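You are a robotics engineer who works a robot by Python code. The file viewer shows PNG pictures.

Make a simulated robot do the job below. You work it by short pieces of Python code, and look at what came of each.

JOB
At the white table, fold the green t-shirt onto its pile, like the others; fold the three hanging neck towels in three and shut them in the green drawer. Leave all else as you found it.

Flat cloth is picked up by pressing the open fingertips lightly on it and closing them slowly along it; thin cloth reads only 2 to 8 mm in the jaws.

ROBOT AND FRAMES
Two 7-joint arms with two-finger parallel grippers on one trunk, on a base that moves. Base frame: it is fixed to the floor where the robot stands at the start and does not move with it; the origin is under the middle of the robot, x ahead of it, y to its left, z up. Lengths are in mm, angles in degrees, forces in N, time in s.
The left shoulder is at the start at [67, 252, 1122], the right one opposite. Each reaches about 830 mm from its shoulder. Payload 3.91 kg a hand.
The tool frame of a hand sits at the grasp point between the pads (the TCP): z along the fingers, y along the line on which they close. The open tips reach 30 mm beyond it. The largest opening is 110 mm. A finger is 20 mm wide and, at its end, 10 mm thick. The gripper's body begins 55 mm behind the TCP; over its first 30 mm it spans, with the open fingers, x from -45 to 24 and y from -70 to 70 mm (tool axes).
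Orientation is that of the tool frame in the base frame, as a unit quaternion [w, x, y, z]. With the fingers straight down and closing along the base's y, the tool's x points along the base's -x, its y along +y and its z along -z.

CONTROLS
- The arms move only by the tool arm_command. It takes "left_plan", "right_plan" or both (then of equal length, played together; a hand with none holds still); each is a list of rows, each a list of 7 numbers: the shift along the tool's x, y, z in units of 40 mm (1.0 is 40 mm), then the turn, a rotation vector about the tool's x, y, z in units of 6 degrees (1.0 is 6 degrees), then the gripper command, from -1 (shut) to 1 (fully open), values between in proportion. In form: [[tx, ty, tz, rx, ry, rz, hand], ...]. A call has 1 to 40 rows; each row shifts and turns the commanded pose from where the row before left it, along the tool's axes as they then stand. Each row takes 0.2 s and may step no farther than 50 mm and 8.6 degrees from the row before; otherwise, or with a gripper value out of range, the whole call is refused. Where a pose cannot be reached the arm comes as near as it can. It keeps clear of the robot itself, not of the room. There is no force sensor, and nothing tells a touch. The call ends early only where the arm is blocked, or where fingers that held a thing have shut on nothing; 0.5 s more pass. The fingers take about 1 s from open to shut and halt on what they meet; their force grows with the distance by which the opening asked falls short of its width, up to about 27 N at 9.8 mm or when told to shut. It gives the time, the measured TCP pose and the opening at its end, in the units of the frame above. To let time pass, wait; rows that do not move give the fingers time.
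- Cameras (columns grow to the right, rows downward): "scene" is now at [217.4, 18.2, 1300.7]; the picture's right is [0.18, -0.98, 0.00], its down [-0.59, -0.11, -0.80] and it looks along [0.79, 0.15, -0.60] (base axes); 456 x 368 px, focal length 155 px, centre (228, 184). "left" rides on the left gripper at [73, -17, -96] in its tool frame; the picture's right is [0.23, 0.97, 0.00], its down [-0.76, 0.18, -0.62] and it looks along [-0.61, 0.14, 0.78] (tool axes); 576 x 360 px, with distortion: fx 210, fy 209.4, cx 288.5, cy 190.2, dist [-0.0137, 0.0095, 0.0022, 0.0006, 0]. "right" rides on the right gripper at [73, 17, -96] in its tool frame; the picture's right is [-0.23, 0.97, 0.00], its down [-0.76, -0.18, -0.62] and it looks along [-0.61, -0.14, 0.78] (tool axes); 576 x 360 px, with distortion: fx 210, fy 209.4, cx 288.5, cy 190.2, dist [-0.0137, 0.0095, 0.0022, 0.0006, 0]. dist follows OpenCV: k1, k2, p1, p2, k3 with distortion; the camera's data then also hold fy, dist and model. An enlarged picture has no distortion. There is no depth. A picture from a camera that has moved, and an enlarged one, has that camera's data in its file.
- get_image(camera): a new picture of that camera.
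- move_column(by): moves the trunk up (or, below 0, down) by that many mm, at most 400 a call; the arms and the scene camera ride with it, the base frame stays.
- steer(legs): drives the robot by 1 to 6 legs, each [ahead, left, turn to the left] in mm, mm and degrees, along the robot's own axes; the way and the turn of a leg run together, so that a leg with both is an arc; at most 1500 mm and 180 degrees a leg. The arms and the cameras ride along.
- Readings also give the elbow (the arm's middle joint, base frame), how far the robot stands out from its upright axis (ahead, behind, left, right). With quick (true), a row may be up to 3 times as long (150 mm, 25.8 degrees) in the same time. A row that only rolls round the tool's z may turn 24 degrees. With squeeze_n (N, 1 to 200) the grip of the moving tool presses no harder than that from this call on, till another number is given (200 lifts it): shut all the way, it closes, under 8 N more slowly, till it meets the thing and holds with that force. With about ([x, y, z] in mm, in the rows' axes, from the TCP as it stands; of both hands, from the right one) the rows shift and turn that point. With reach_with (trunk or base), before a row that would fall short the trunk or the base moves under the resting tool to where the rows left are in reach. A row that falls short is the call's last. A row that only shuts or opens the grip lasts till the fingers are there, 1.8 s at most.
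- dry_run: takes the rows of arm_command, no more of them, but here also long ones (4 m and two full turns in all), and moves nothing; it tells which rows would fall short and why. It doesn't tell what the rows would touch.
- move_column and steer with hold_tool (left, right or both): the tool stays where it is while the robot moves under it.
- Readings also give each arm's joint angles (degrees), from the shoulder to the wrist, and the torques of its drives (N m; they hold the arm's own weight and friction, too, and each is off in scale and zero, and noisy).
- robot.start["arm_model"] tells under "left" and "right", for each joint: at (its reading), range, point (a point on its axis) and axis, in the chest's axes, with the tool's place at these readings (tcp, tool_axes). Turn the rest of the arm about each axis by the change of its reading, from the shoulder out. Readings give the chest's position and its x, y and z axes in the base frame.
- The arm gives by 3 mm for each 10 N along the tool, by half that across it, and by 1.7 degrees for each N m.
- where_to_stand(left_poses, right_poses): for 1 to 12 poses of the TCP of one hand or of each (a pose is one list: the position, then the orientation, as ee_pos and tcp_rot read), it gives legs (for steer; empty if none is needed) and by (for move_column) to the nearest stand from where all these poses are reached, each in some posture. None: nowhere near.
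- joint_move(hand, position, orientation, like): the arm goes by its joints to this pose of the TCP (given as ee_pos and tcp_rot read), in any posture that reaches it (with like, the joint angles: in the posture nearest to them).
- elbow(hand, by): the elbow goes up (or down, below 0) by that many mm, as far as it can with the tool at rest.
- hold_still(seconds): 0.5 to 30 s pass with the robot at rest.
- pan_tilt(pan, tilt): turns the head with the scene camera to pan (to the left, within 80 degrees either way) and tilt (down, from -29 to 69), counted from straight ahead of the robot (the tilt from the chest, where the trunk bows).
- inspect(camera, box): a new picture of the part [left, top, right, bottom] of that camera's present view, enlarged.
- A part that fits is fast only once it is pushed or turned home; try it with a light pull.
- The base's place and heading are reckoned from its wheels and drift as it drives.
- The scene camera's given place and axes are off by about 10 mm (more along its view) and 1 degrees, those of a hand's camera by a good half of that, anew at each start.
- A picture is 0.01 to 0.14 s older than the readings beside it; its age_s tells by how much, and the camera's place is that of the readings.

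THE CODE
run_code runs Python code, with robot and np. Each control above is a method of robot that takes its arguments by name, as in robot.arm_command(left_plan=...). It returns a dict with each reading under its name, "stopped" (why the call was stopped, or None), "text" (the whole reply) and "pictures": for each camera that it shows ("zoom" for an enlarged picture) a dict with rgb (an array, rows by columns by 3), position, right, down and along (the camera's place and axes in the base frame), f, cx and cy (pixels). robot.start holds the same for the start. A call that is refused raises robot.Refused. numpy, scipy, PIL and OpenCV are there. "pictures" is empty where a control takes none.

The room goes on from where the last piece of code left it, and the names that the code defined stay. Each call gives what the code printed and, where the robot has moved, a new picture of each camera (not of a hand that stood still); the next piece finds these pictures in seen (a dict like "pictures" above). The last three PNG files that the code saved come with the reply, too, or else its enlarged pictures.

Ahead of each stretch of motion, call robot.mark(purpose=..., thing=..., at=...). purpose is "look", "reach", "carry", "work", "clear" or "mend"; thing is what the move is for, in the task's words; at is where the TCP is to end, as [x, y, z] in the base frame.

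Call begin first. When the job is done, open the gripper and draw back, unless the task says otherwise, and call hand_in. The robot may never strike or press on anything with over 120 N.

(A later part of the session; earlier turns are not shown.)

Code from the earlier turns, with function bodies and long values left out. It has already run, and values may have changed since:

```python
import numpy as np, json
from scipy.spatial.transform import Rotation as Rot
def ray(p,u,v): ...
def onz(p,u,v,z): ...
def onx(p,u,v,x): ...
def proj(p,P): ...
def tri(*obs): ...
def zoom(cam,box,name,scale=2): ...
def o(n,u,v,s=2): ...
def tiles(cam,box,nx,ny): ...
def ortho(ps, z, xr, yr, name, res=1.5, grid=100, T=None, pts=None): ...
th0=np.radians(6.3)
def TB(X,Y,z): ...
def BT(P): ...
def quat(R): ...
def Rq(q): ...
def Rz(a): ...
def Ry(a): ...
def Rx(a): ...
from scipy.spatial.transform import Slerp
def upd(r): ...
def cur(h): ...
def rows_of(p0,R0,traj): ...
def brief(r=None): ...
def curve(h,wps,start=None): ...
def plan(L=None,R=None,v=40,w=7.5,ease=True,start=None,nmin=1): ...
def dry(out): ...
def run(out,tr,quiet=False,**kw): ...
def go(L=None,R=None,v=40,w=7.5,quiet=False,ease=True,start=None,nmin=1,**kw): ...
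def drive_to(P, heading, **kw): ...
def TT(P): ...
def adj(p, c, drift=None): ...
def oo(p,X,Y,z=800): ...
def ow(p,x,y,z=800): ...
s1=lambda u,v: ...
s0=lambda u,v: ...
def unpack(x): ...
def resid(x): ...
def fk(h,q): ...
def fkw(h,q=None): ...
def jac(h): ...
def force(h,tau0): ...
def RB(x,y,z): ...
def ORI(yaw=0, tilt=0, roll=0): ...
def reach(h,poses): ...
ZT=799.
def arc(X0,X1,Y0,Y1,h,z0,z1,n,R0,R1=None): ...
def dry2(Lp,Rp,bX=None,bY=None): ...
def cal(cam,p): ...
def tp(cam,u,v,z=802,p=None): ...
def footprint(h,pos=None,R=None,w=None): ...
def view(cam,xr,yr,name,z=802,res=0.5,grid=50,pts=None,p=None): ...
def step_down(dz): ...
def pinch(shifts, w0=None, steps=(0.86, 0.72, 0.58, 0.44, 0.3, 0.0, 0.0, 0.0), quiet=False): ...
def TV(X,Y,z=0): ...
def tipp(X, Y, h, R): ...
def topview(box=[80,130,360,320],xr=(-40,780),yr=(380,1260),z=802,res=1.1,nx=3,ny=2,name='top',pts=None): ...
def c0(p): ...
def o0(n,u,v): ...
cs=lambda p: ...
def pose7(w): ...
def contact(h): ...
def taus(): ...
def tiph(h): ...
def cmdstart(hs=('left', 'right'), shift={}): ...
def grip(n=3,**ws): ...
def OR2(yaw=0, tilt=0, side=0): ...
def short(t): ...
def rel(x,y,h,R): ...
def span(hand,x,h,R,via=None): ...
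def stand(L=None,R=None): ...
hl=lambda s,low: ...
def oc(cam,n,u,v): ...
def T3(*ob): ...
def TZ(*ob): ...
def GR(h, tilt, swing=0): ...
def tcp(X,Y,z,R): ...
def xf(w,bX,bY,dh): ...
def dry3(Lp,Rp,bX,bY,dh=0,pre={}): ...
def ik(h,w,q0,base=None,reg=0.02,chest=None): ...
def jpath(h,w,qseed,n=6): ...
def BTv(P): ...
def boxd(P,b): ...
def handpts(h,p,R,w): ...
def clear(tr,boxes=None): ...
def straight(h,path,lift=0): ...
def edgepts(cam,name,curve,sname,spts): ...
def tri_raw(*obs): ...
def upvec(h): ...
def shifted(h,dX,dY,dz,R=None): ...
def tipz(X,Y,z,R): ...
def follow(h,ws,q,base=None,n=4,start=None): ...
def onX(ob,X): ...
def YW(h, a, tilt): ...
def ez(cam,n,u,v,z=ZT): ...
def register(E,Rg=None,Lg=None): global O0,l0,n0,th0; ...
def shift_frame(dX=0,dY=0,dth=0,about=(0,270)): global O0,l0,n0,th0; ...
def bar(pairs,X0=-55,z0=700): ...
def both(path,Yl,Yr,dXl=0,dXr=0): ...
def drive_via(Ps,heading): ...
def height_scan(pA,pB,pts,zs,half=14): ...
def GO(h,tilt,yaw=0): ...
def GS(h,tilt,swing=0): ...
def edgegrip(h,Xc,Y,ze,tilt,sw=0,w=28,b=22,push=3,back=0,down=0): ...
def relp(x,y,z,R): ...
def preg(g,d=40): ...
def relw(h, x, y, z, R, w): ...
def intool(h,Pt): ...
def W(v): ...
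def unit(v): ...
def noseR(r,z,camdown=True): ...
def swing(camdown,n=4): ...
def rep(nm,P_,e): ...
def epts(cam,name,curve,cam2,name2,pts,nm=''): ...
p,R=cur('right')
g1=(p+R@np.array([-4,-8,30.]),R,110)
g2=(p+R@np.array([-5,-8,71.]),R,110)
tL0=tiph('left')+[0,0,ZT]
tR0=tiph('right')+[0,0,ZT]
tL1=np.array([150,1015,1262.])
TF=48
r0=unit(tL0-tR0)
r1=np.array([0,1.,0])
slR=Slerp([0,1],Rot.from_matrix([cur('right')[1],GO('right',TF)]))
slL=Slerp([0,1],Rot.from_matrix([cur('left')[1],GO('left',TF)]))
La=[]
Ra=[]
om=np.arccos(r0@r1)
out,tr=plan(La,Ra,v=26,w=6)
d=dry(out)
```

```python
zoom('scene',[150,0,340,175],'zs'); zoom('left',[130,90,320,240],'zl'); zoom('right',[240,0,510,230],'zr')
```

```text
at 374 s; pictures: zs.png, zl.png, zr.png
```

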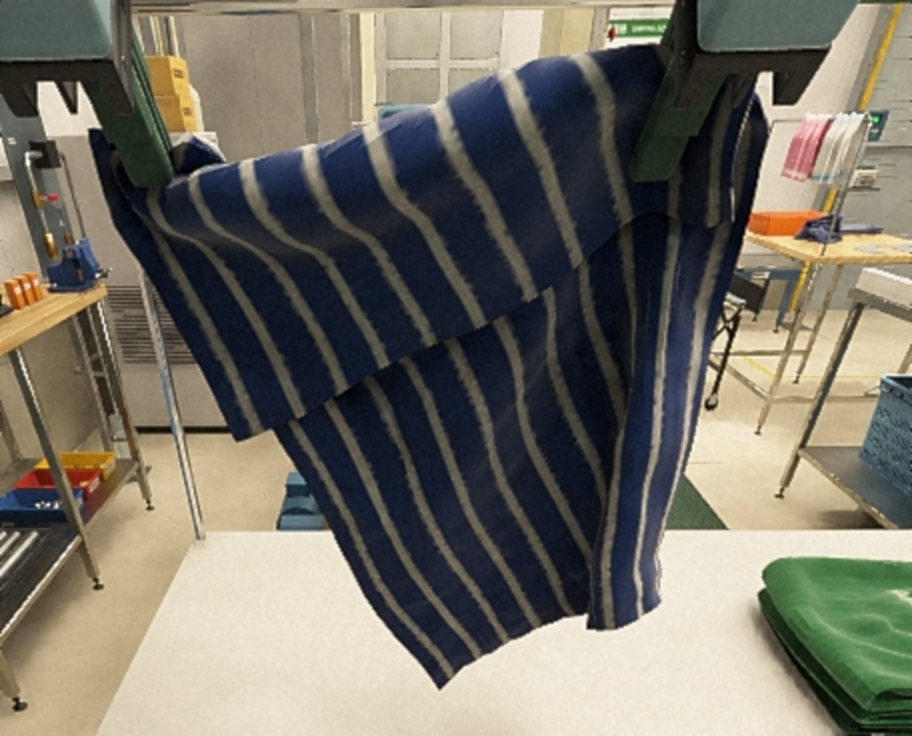

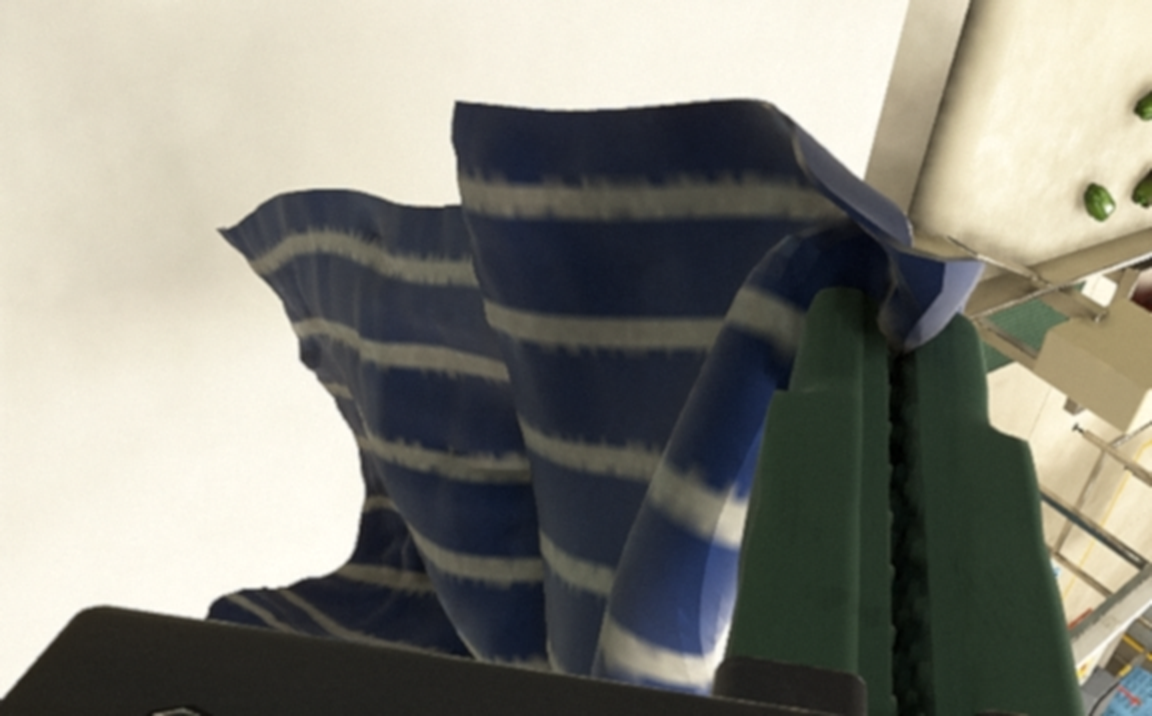

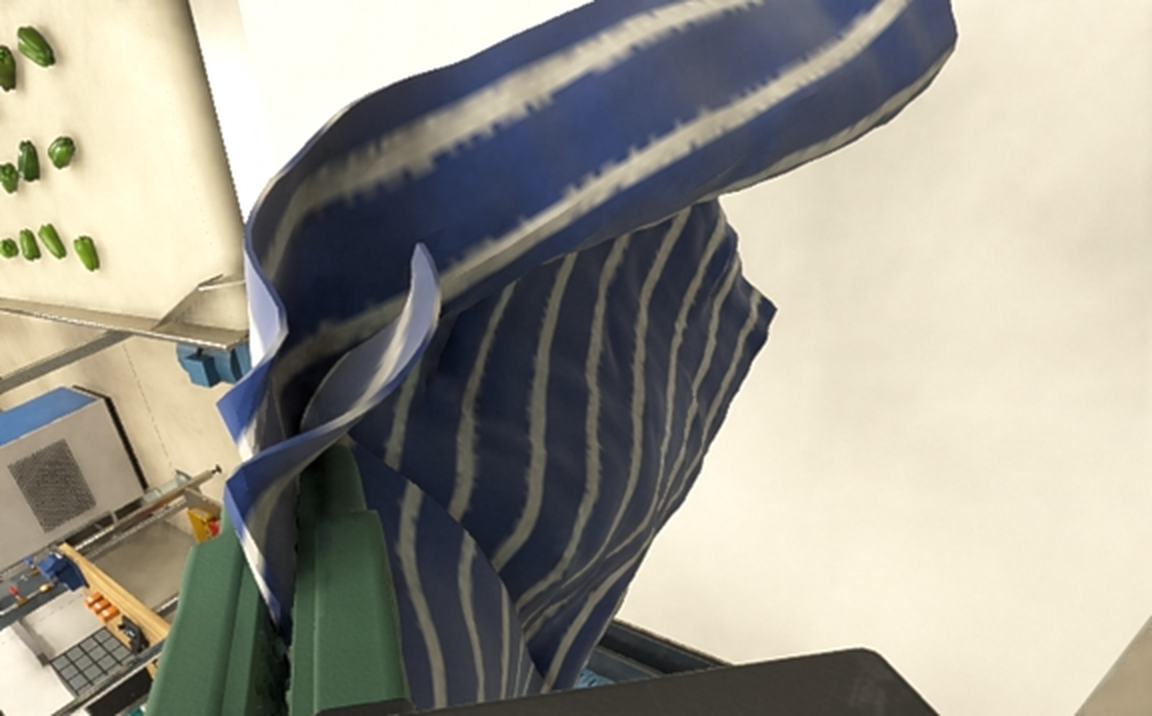

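```python
tL=tiph('left')+[0,0,ZT]; tR=tiph('right')+[0,0,ZT]
def rep2(nm,P_,e): print(nm,P_,e,'dL',round(float(np.linalg.norm(P_-tL))),'dR',round(float(np.linalg.norm(P_-tR))))
rep2('C',*TZ(oc('scene','zs',440,689),oc('left','zl',217,230)))
rep2('C',*TZ(oc('scene','zs',440,689),oc('right','zr',776,309)))
rep2('A',*TZ(oc('scene','zs',236,441),oc('left','zl',455,101)))
rep2('B',*TZ(oc('scene','zs',733,222),oc('right','zr',420,244)))
rep2('pleat',*TZ(oc('scene','zs',588,629),oc('left','zl',210,612)))
rep2('D?',*TZ(oc('scene','zs',659,603),oc('right','zr',957,35)))
zoom('scene',[220,110,310,175],'zs2'); zoom('right',[400,0,520,90],'zr2')
```

```text
C [181.7 848.4 900.6] [1.6, 1.6] dL 399 dR 374
C [184.9 846.6 899.2] [0.4, 0.4] dL 401 dR 375
A [ 161.6  995.1 1125.3] [0.1, 0.1] dL 138 dR 270
B [ 135.1  716.2 1235.8] [0.7, 0.7] dL 301 dR 56
pleat [ 120.9  745.  1004.4] [0.3, 0.3] dL 374 dR 261
D? [ 104.8  713.5 1038.6] [7.2, 7.2] dL 378 dR 234
at 374 s; pictures: zs2.png, zr2.png
```

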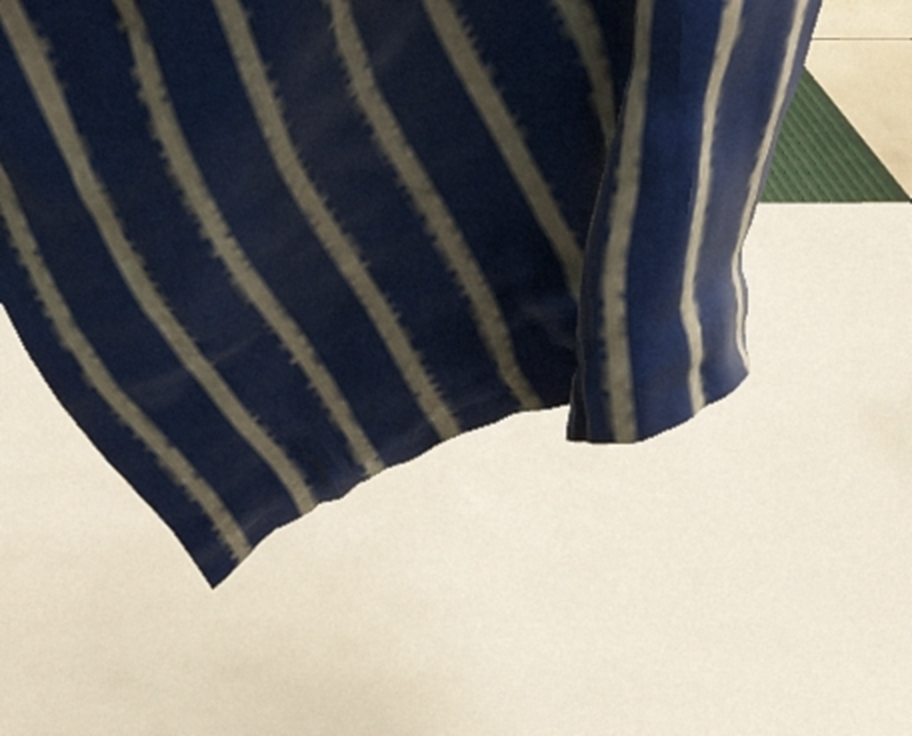

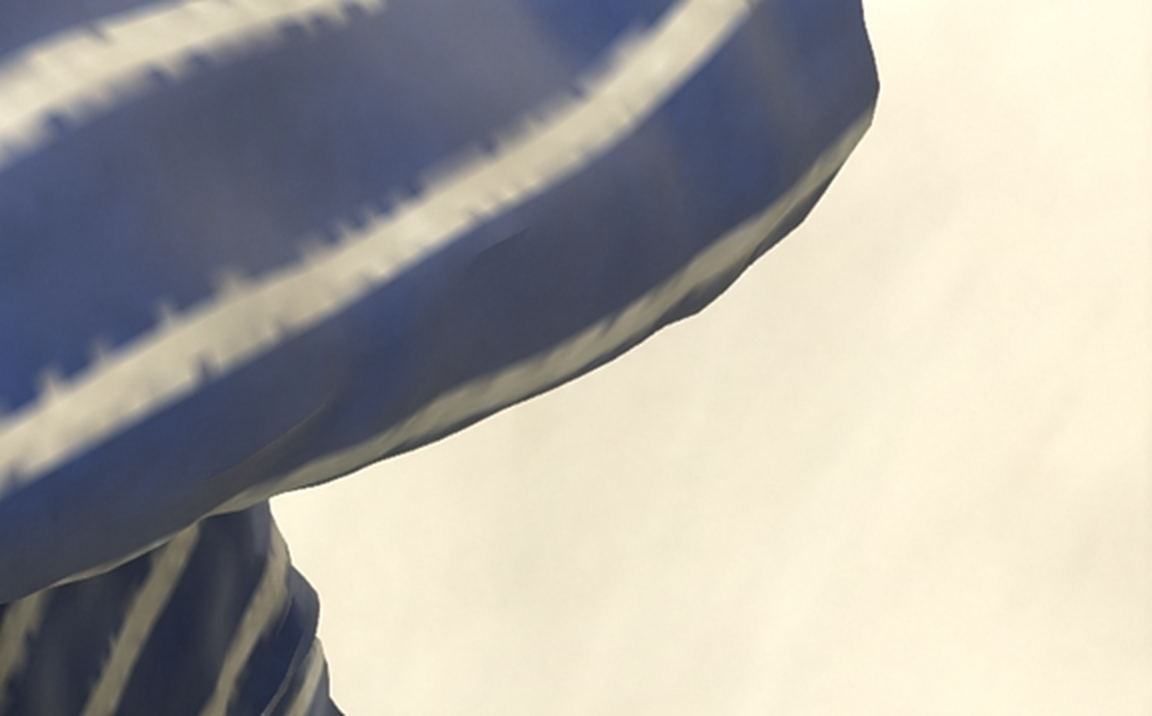

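```python
def epts(cam,name,curve,cam2,name2,pts,nm=''):
    t=np.linspace(0,len(curve)-1,200); c=np.array(curve,float); cu=np.c_[np.interp(t,range(len(c)),c[:,0]),np.interp(t,range(len(c)),c[:,1])]
    for sp in pts:
        best=min(((lambda r:(r[1][0]+r[1][1],r[0]))(tri_raw(oc(cam,name,*q),oc(cam2,name2,*sp))) for q in cu),key=lambda a:a[0])
        rep2(nm+str(sp),BT(best[1]),round(best[0],1))
epts('right','zr',[(300,350),(400,300),(500,250),(600,190),(700,130),(800,70),(900,10)],'scene','zs',[(675,240),(668,320),(660,400),(648,480),(639,550),(638,610)],'s10')
epts('right','zr',[(450,305),(560,255),(720,195),(850,130),(950,55)],'scene','zs',[(625,420),(610,500),(602,560),(604,622)],'s9')
epts('right','zr',[(275,260),(300,210),(400,155),(500,110),(620,50),(740,0)],'scene','zs',[(745,150),(722,240),(705,330),(690,400),(672,480)],'s11')
zoom('right',[230,60,350,230],'zr2'); zoom('scene',[270,0,330,70],'zs2'); zoom('left',[250,110,340,240],'zl2')
```

```text
s10(675, 240) [ 164.7  734.1 1226.2] 0.2 dL 284 dR 49
s10(668, 320) [ 154.   730.8 1191. ] 0.3 dL 293 dR 79
s10(660, 400) [ 147.   726.1 1151.2] 0.1 dL 310 dR 118
s10(648, 480) [ 142.2  722.1 1104.8] 0.2 dL 333 dR 164
s10(639, 550) [ 135.9  717.4 1058.9] 0.0 dL 361 dR 210
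s10(638, 610) [ 128.3  711.  1016.5] 4.3 dL 391 dR 253
s9(625, 420) [ 154.6  742.2 1137.6] 0.2 dL 300 dR 127
s9(610, 500) [ 143.9  743.5 1091. ] 0.0 dL 321 dR 173
s9(602, 560) [ 135.7  741.8 1051.6] 0.2 dL 345 dR 213
s9(604, 622) [ 123.4  733.6 1008.5] 0.0 dL 380 dR 257
s11(745, 150) [ 147.9  713.3 1260.7] 6.0 dL 302 dR 50
s11(722, 240) [ 166.2  707.6 1225.9] 0.2 dL 310 dR 69
s11(705, 330) [ 162.1  704.3 1184.4] 0.0 dL 321 dR 99
s11(690, 400) [ 160.1  702.  1147.3] 0.1 dL 334 dR 131
s11(672, 480) [ 157.5  699.6 1098.7] 0.1 dL 356 dR 176
at 374 s; pictures: zr2.png, zs2.png, zl2.png
```

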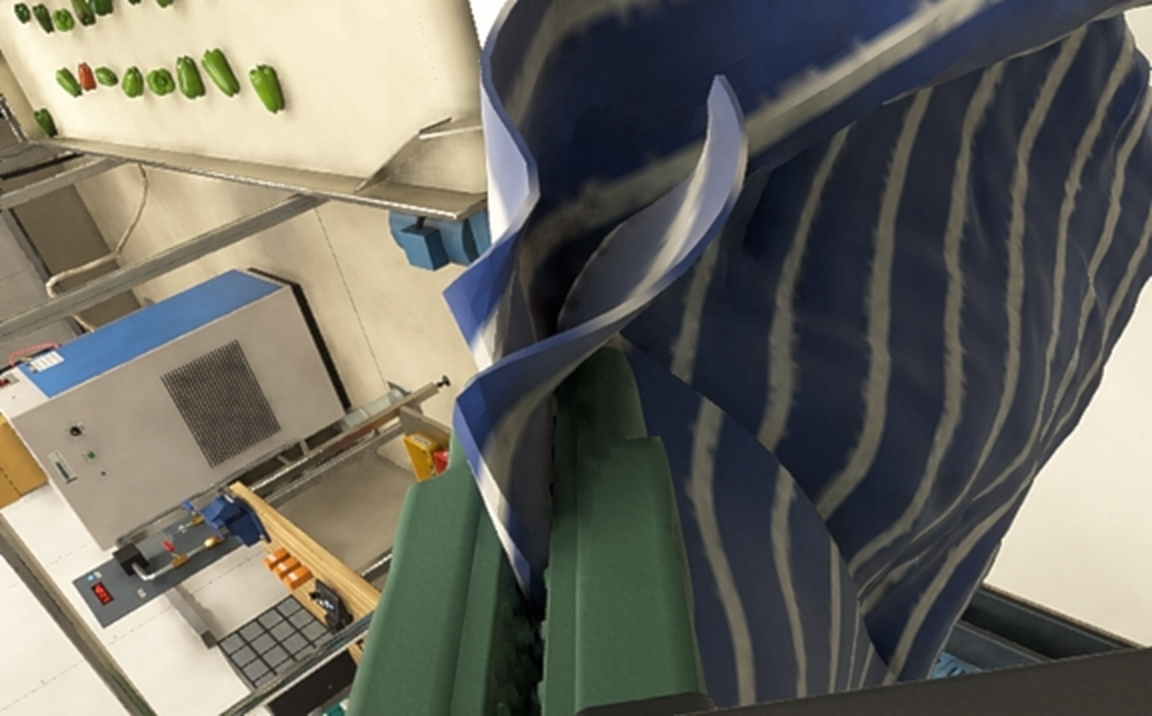

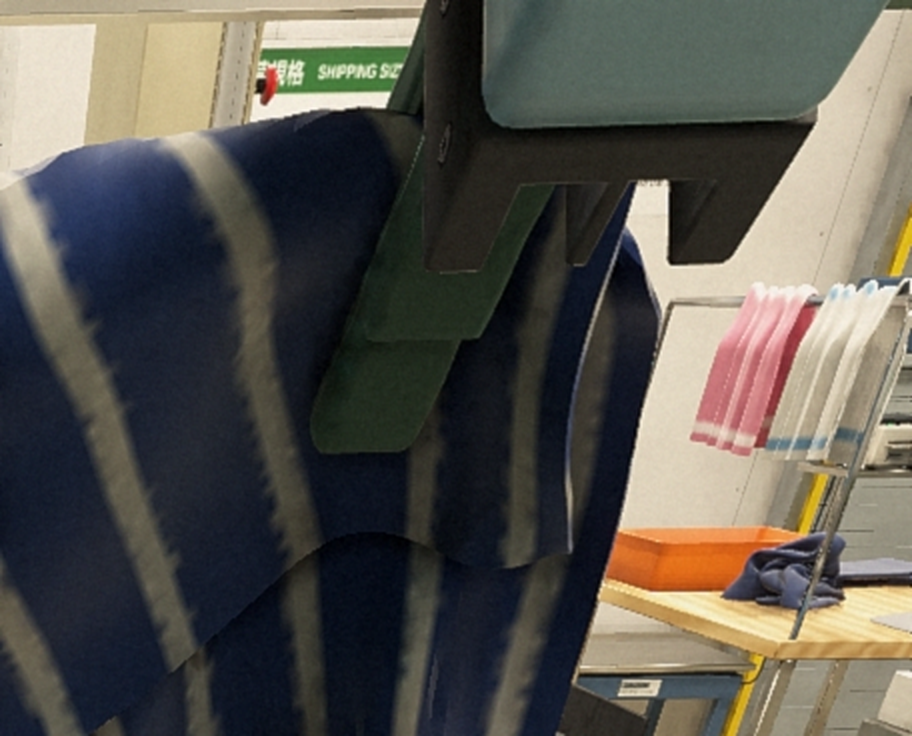

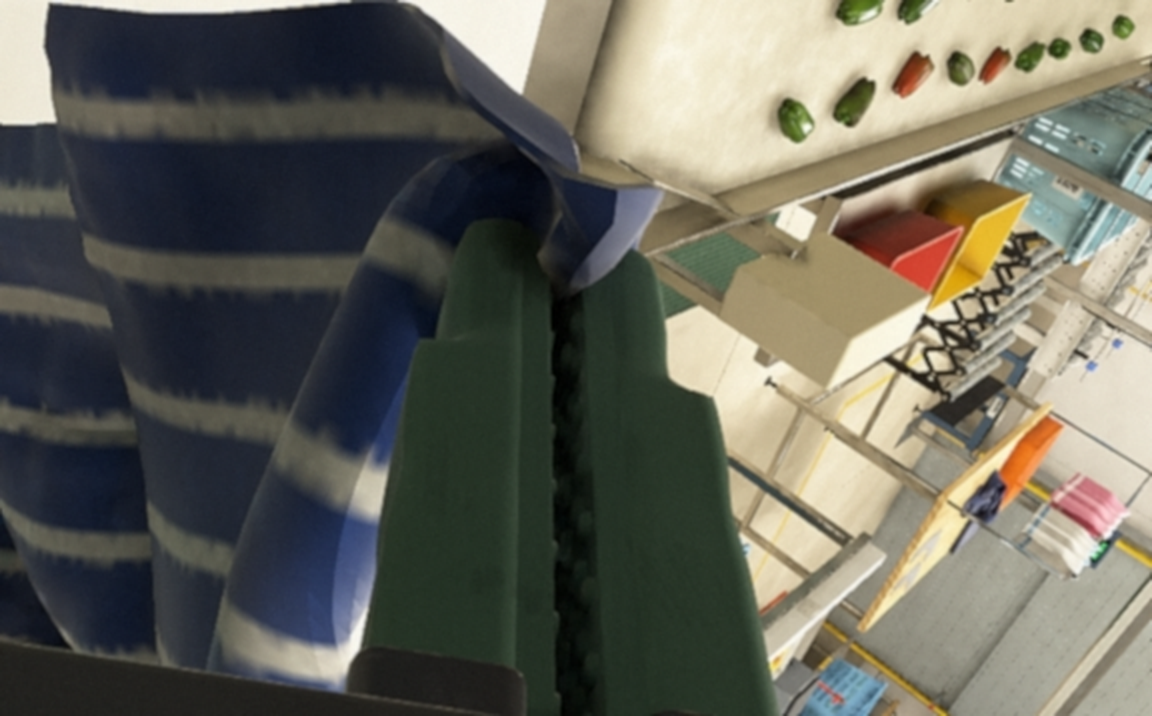

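```python
robot.mark(purpose='mend',thing='blue neck towel (lay it flat again)',at=[float(v) for v in TB(300,731,1200)])
drive_to(TB(-345,866,0),np.degrees(th0))
tL=tiph('left'); tR=tiph('right'); print(tL,tR)
YLh,YRh=tL[1],tL[1]-252
La=[tipp(272,YLh,378,GO('left',14))]; Ra=[tipp(272,YRh,372,GO('right',12))]
out,tr=plan(La,Ra,v=24,w=6); d=dry(out); print(d)
if d.startswith('every'):
    run(out,tr)
    zoom('left',[160,20,420,240],'zl'); zoom('right',[160,0,440,240],'zr')
```

```text
leg [173.5 -33.8] 0.19242941535431513 -> [365.8, 689.5, 4.8] None
[323.  984.8 461.8] [323.6 732.1 462.9]
every row is in reach
left err [-1.  -0.4  0.8] ang 0.2
right err [-0.1 -0.1  0.3] ang 0.2
left [ 967.6  858.  1206.9] w 2.4 q [146.6  15.9 -90.8  61.1 100.9 -99.4 -44. ] tau [14.6 -0.   4.2 -2.2 -0.3  0.1 -0. ] elb [ 694.7 1032.9 1280.1]
right [ 990.5  607.2 1200.6] w 4.1 q [147.3  17.3 -94.   60.3 104.  -99.1 -46.2] tau [20.2  1.9  6.  -3.3 -0.   0.3  0. ] elb [ 745.9  398.2 1282.1]
t 378.5 base [366.1, 689.5, 4.8] chest [416.3, 694.5, 1132.5] stopped None
at 379 s; pictures: scene, right, left, zl.png, zr.png
```

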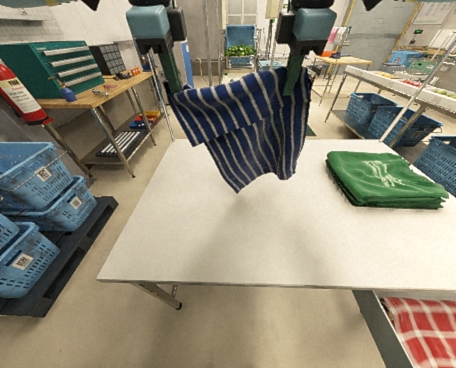

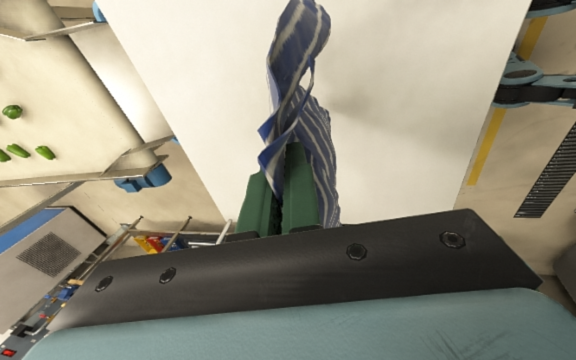

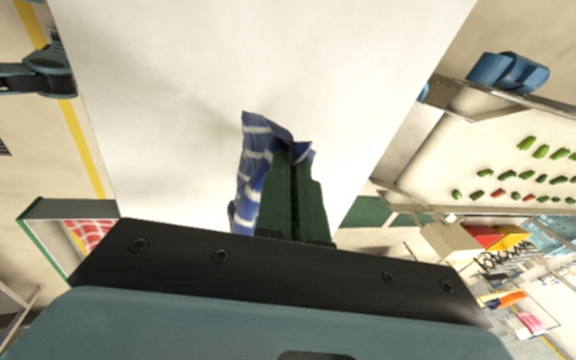

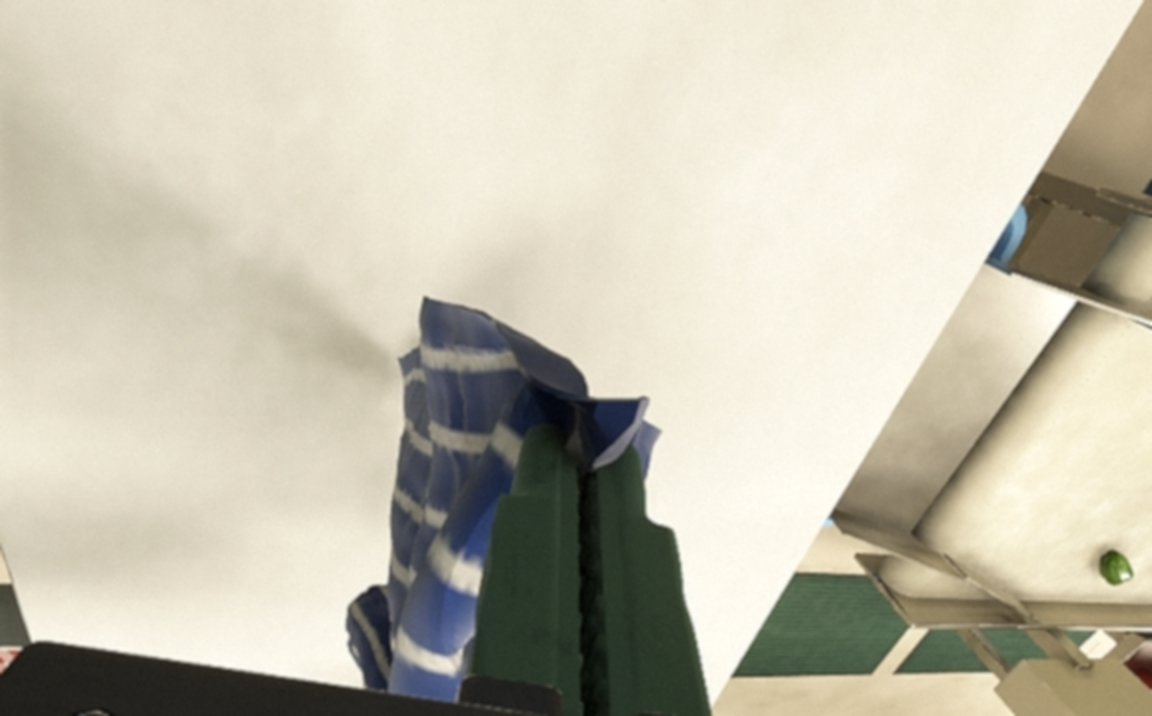

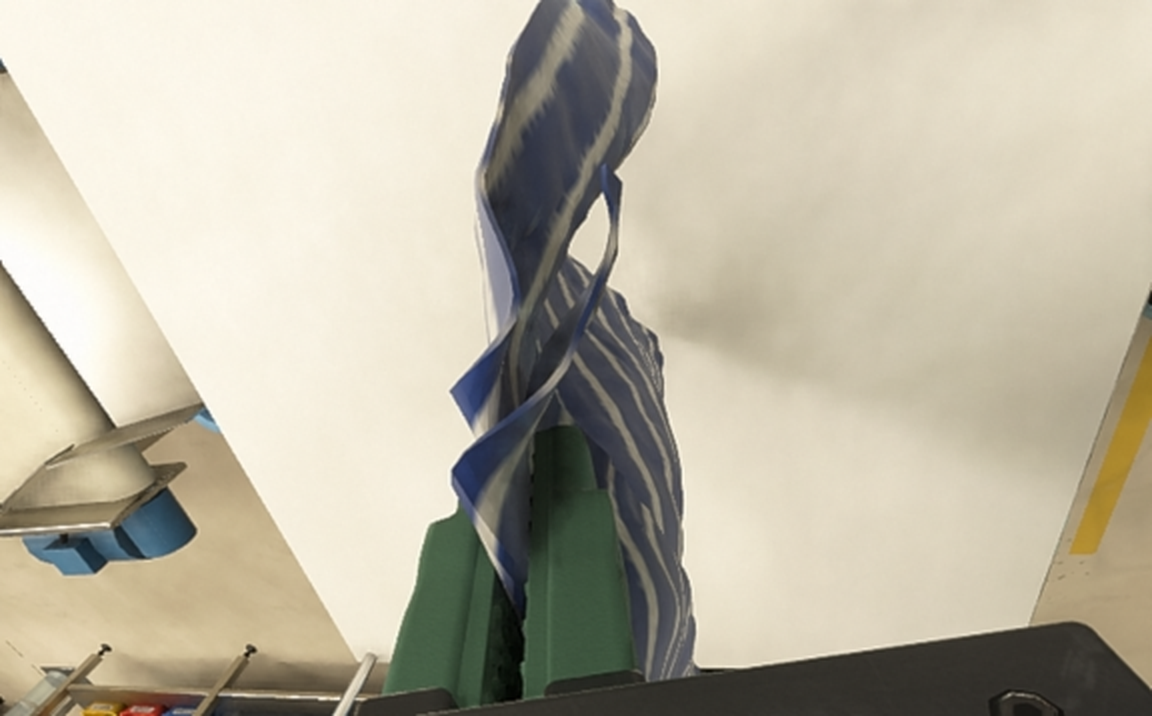

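```python
zoom('scene',[160,50,330,200],'zs'); zoom('scene',[255,50,325,110],'zs2'); zoom('scene',[225,140,310,200],'zs3')
```

```text
at 382 s; pictures: zs.png, zs2.png, zs3.png
```

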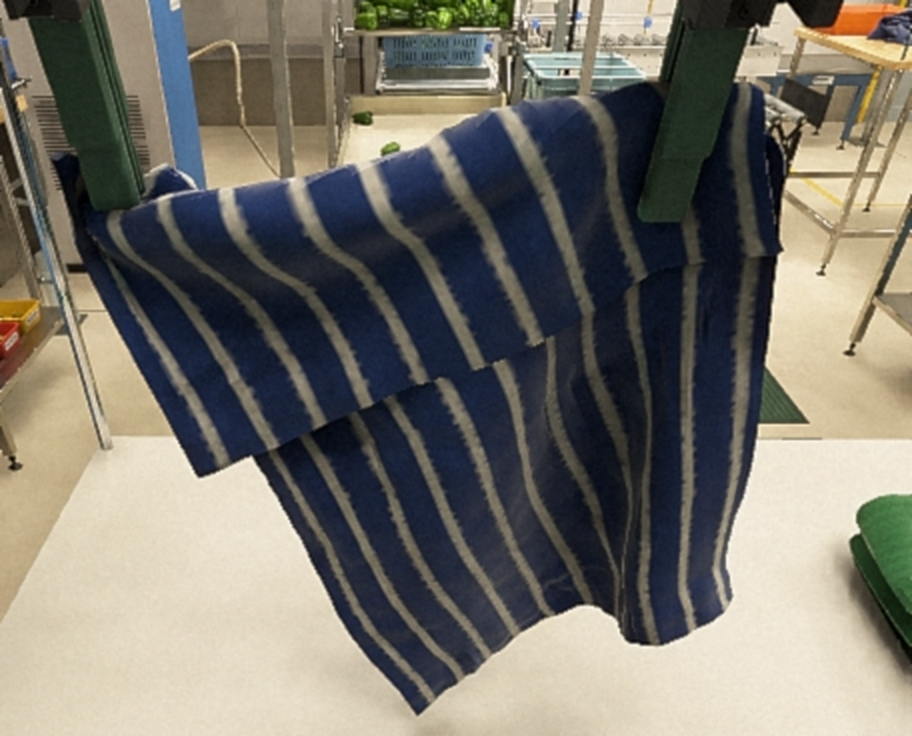

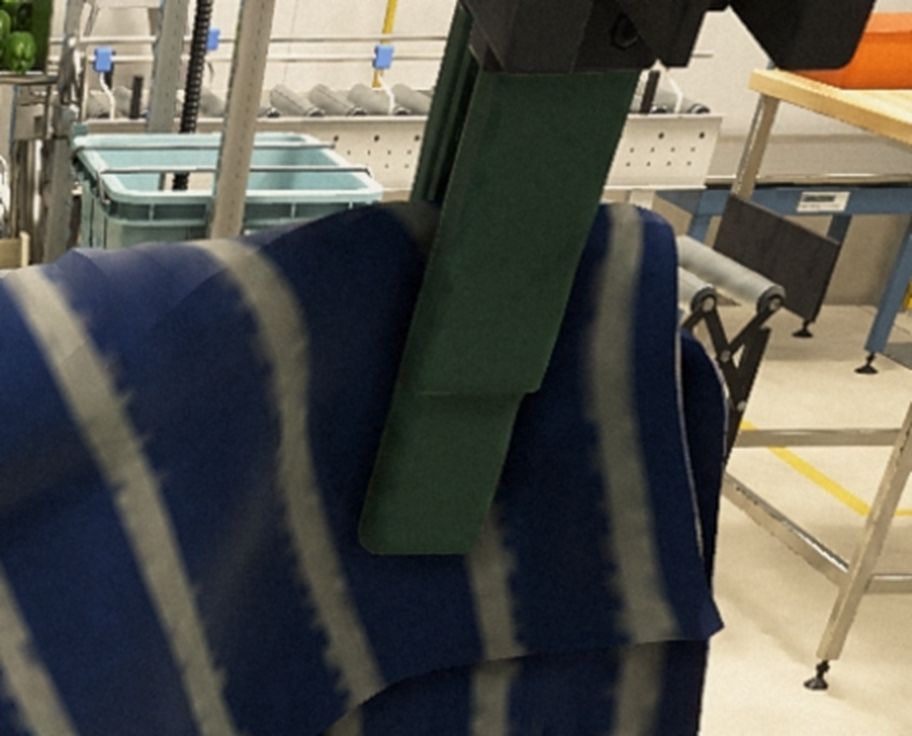

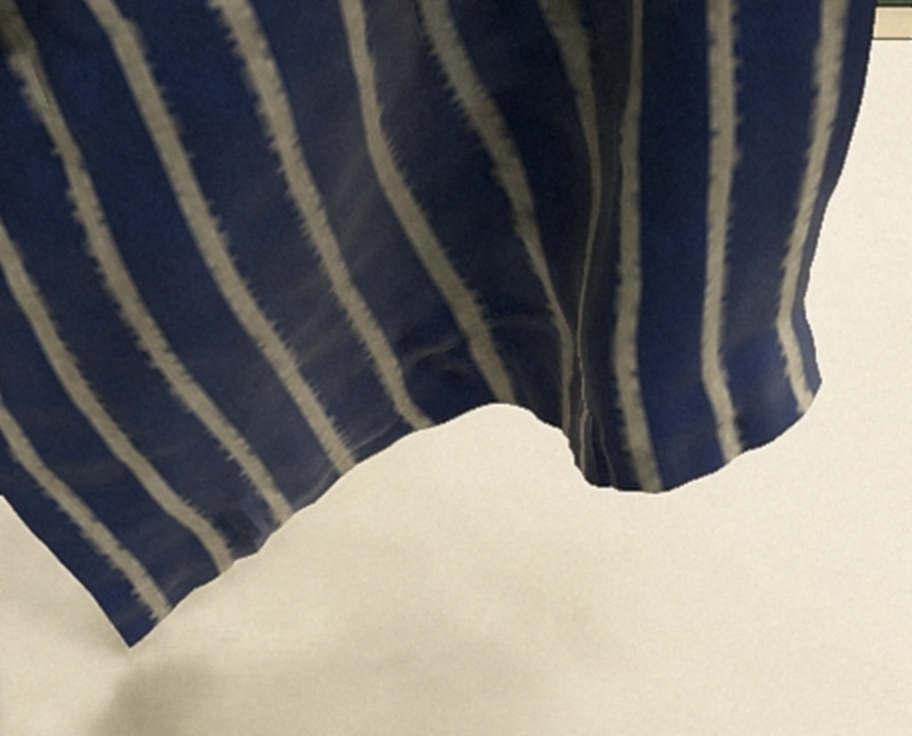

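```python
La=[tipp(150,985,425,GO('left',14)),tipp(22,985,440,GO('left',14))]
Ra=[tipp(150,745,360,GO('right',13)),tipp(22,757,328,GO('right',14))]
Lb=[tipp(16,985,402,GO('left',14)),tipp(45,985,378,GO('left',14)),tipp(220,985,212,GO('left',20)),tipp(310,985,128,GO('left',25)),tipp(410,985,30,GO('left',30))]
Rb=[tipp(16,757,288,GO('right',14)),tipp(45,757,264,GO('right',14)),tipp(220,757,98,GO('right',8)),tipp(292,757,30,GO('right',2)),tipp(300,757,25,GO('right',0))]
out,tr=plan(La+Lb,Ra+Rb,v=40); print(dry(out))
out,tr=plan(La,Ra,v=24,w=6); d=dry(out); print(d,clear(tr))
if d.startswith('every'):
    robot.mark(purpose='mend',thing='blue neck towel (lay it flat again)',at=[float(v) for v in La[-1][0]])
    run(out,tr)
```

```text
left hand would fall short: row 6, 7, 8, 23 (row 6: the arm would meet the robot's body; short by 13.0 mm and 0.0 degrees; another posture of the arm reaches the last pose; with reach_with the robot looks for a place from which the rows are in reach)
left hand would fall short: row 10, 11, 12 (row 10: the arm would meet the robot's body; short by 13.0 mm and 0.0 degrees; the last pose is in reach with the trunk moved by 100.0 mm; with reach_with the robot looks for a place from which the rows are in reach) {}
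at 382 s; pictures: scene
```

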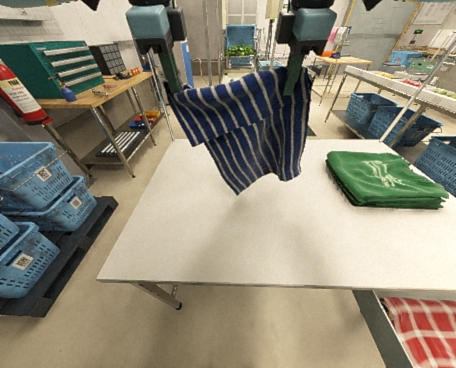

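```python
def sweep(X0,Yl,t0,tE,XE):
    Yr=Yl-228
    La=[tipp(160,(985+Yl)/2,420,GO('left',12)),tipp(X0+5,Yl,428,GO('left',t0))]
    Ra=[tipp(160,(732+Yr)/2,358,GO('right',12)),tipp(X0+5,Yr,316,GO('right',t0))]
    Lb=[tipp(X0,Yl,402,GO('left',t0)),tipp(X0+29,Yl,378,GO('left',t0)),tipp(X0+204,Yl,212,GO('left',22)),tipp(X0+285,Yl,128,GO('left',(22+tE)/2)),tipp(XE,Yl,32,GO('left',tE))]
    Rb=[tipp(X0,Yr,288,GO('right',t0)),tipp(X0+29,Yr,264,GO('right',t0)),tipp(X0+204,Yr,98,GO('right',8)),tipp(X0+276,Yr,30,GO('right',4)),tipp(X0+284,Yr,25,GO('right',2))]
    return La,Ra,Lb,Rb
for a in [(25,1040,8,45,405),(30,1040,14,50,410),(40,1020,8,50,420),(25,1070,14,50,405)]:
    La,Ra,Lb,Rb=sweep(*a); out,tr=plan(La+Lb,Ra+Rb,v=40); print(a,len(out['left']),short(dry(out)),clear(tr))
```

```text
(25, 1040, 8, 45, 405) 22 left hand would fall short: row 8 (row 8: the arm would meet the robot's body; short by 28.0 mm and 0.0 degrees; another posture of the arm reaches the last pose; with re {'left:table': (24, 21), 'right:table': (24, 21)}
(30, 1040, 14, 50, 410) 22 left hand would fall short: row 7, 8 (row 7: the arm would meet the robot's body; short by 17.0 mm and 0.0 degrees; another posture of the arm reaches the last pose; with {'left:table': (23, 21), 'right:table': (24, 21)}
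(40, 1020, 8, 50, 420) 22 OK {'left:table': (23, 21), 'right:table': (24, 21)}
(25, 1070, 14, 50, 405) 22 OK {'left:table': (23, 21), 'right:table': (24, 21)}
at 382 s; pictures: scene
```

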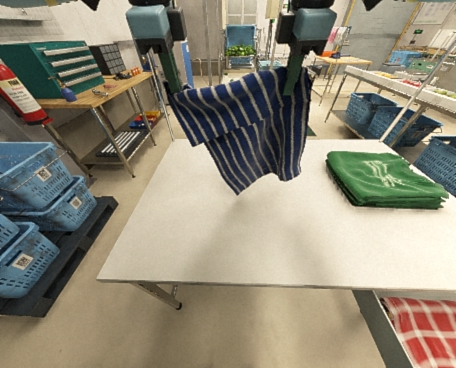

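```python
La,Ra,Lb,Rb=sweep(40,1020,8,50,420)
out,tr=plan(La,Ra,v=24,w=6); d=dry(out); print(d,clear(tr))
if d.startswith('every'):
    robot.mark(purpose='mend',thing='blue neck towel (lay it flat again)',at=[float(v) for v in La[-1][0]])
    run(out,tr)
```

```text
every row is in reach {}
left err [-0.3 -0.5  0.5] ang 0.0
right err [-0.4 -1.3 -0.4] ang 0.3
left [ 742.2  874.3 1257.2] w 2.4 q [ 160.3   35.5  -83.2  102.2  124.7 -108.4  -15.6] tau [ 9.3 -2.2  4.  -4.5 -0.2 -0.1 -0.2] elb [ 610.1 1132.9 1319.1]
right [ 761.1  646.3 1144.3] w 4.1 q [152.6  27.9 -89.1 113.5 116.8 -92.5  -3.8] tau [12.2  1.3  6.  -5.2  0.3 -0.  -0. ] elb [ 718.1  337.1 1298. ]
t 384.9 base [366.1, 689.5, 4.8] chest [416.4, 694.4, 1132.0] stopped None
at 385 s; pictures: scene, right, left
```

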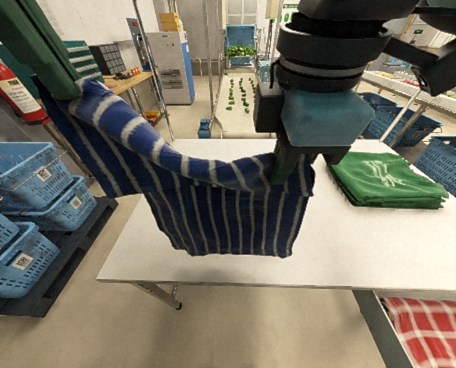

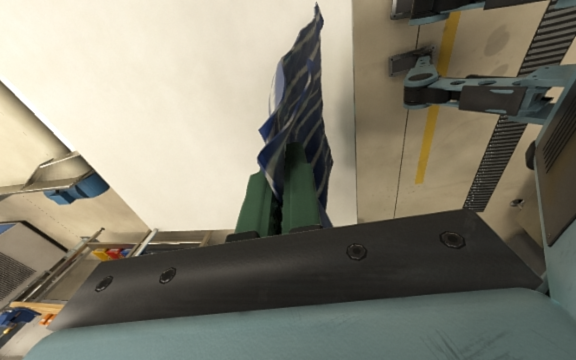

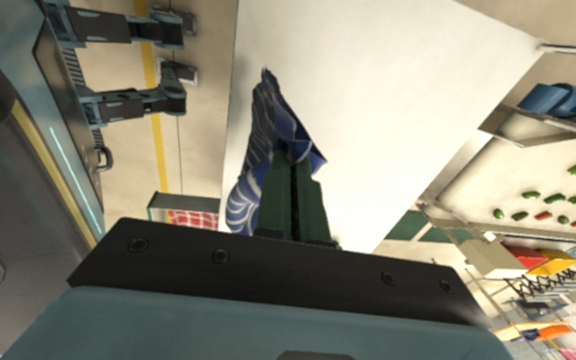

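```python
zoom('scene',[130,140,330,280],'zs'); zoom('left',[210,50,340,180],'zl'); zoom('right',[260,0,370,100],'zr')
```

```text
at 387 s; pictures: zs.png, zl.png, zr.png
```

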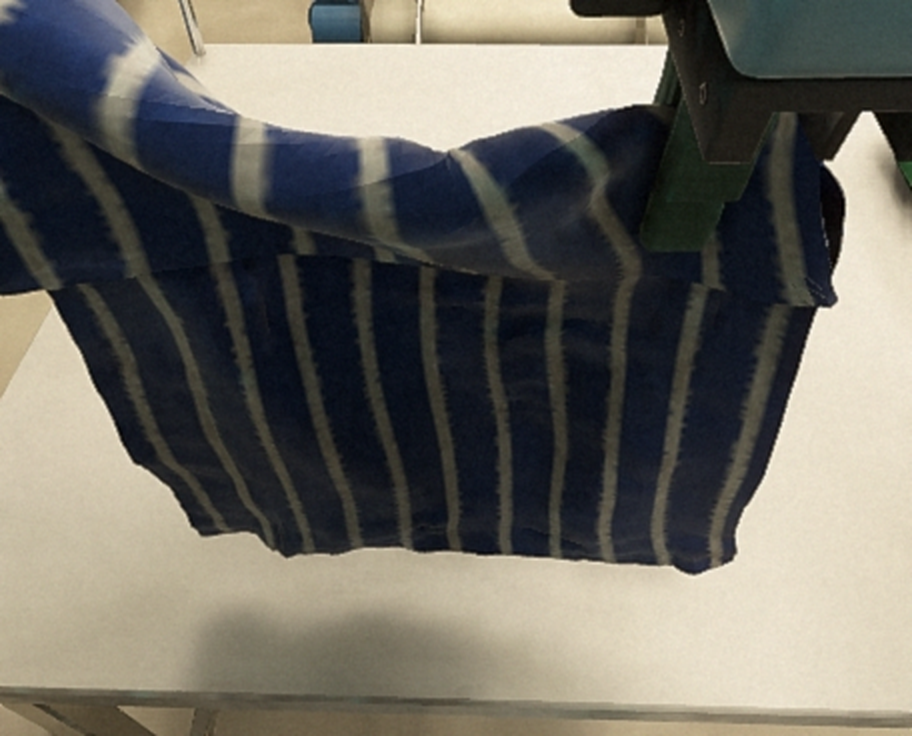

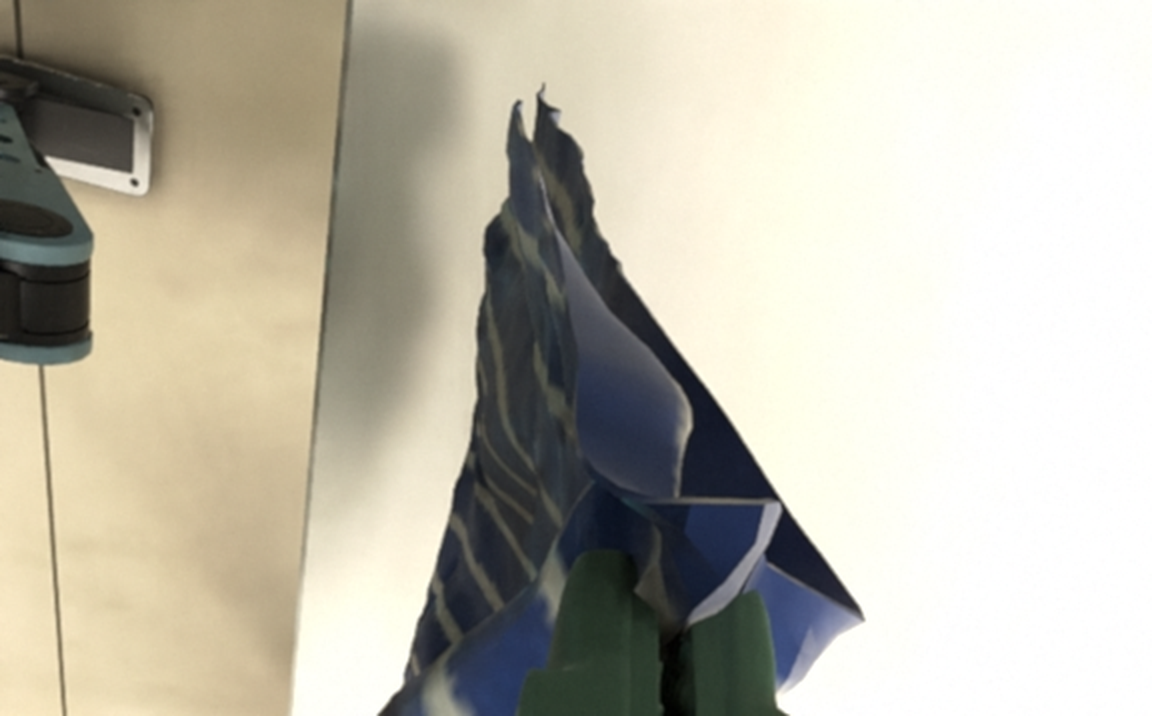

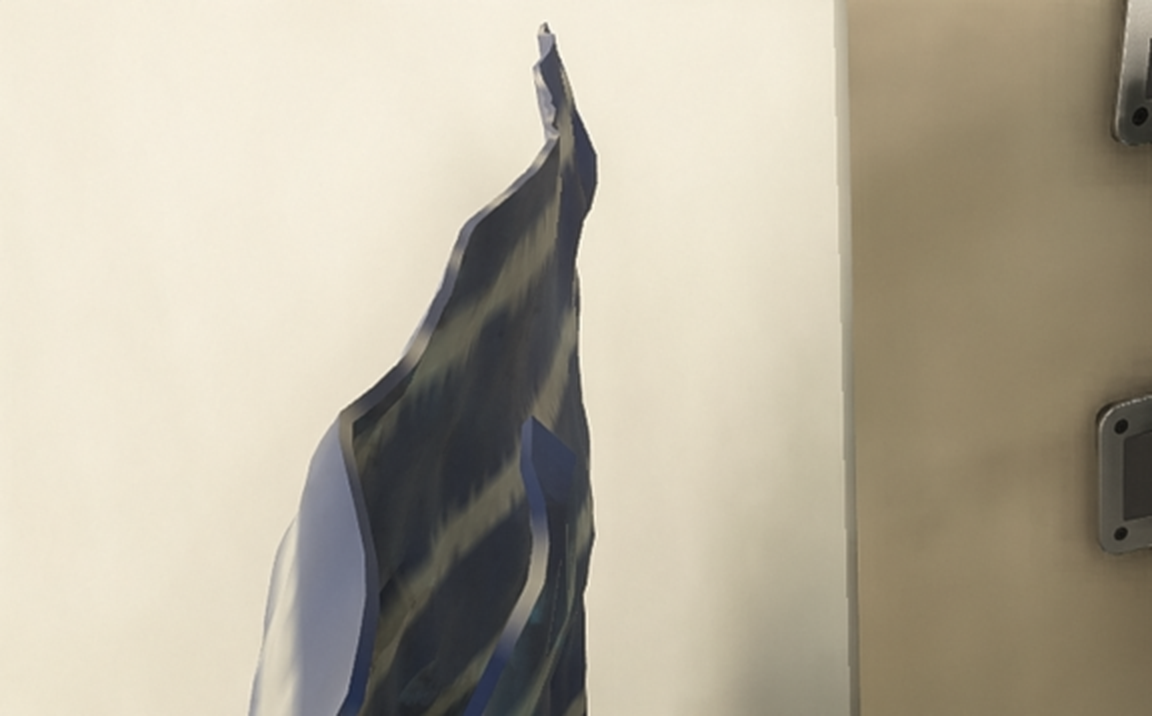

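```python
tL=tiph('left')+[0,0,ZT]; tR=tiph('right')+[0,0,ZT]; print(tL,tR)
rep2('C',*TZ(oc('scene','zs',201,535),oc('left','zl',543,85)))
rep2('D',*TZ(oc('scene','zs',735,560),oc('right','zr',545,24)))
rep2('A',*TZ(oc('scene','zs',-30,297),oc('left','zl',519,101)))
for X in (30,40,50): print(X,onX(oc('scene','zs',201,535),X),onX(oc('scene','zs',480,553),X),onX(oc('scene','zs',735,560),X))
```

```text
[  44.7 1019.6 1227.5] [  44.6  790.8 1114.6]
C [  53.6 1018.   846.5] [0.5, 0.5] dL 381 dR 352
D [ 34.1 700.8 856.6] [0.2, 0.2] dL 489 dR 273
A [  35.5 1043.5 1080.7] [7.1, 7.1] dL 149 dR 255
30 [ 30.  998.4 901.4] [ 30.  848.9 877. ] [ 30.  704.6 866.7]
40 [  40.  1006.9  877.7] [ 40.  848.  851.8] [ 40.  694.5 840.9]
50 [  50.  1015.5  854.1] [ 50.  847.1 826.6] [ 50.  684.5 815. ]
at 387 s; pictures: none, as the robot has not moved
```

```python
Yl,Yr=1020,792
Lb=[tipp(40,Yl,381,GO('left',8)),tipp(64,Yl,360,GO('left',9)),tipp(236,Yl,196,GO('left',22)),tipp(318,Yl,116,GO('left',33)),tipp(404,Yl,32,GO('left',45))]
Rb=[tipp(40,Yr,260,GO('right',8)),tipp(64,Yr,239,GO('right',8)),tipp(236,Yr,76,GO('right',5)),tipp(276,Yr,38,GO('right',2)),tipp(286,Yr,28,GO('right',0))]
out,tr=plan(Lb,Rb,v=20); d=dry(out); print(len(out['left']),d,clear(tr))
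if d.startswith('every'):
    robot.mark(purpose='mend',thing='blue neck towel (lay it flat again)',at=[float(v) for v in Lb[-1][0]])
    run(out,tr)
    view('scene',(-60,520),(620,1160),'v1',z=802,res=0.65)
    zoom('right',[150,0,480,240],'zr')
```

```text
29 every row is in reach {'left:table': (24, 28), 'right:table': (28, 28)}
left err [-0.8  1.4 -0.7] ang 0.3
right err [-0.2 -0.2 -0.4] ang 0.5
left [1082.5  904.7  851.5] w 2.4 q [ 113.6   22.3 -108.1   71.1   46.6  -47.4  -15.7] tau [15.6 -1.   5.7 -0.8 -0.7  0.2 -0.2] elb [ 721.1 1073.  1089.8]
right [1005.7  667.8  856.6] w 4.1 q [ 116.3    7.3 -103.7   52.6   97.2  -78.5  -45.3] tau [20.9  1.8  5.5 -2.   0.1  0.   0. ] elb [ 788.   458.9 1106.9]
t 393.2 base [366.1, 689.5, 4.9] chest [416.6, 694.7, 1132.9] stopped None
at 393 s; pictures: scene, right, left, v1.png, zr.png
```

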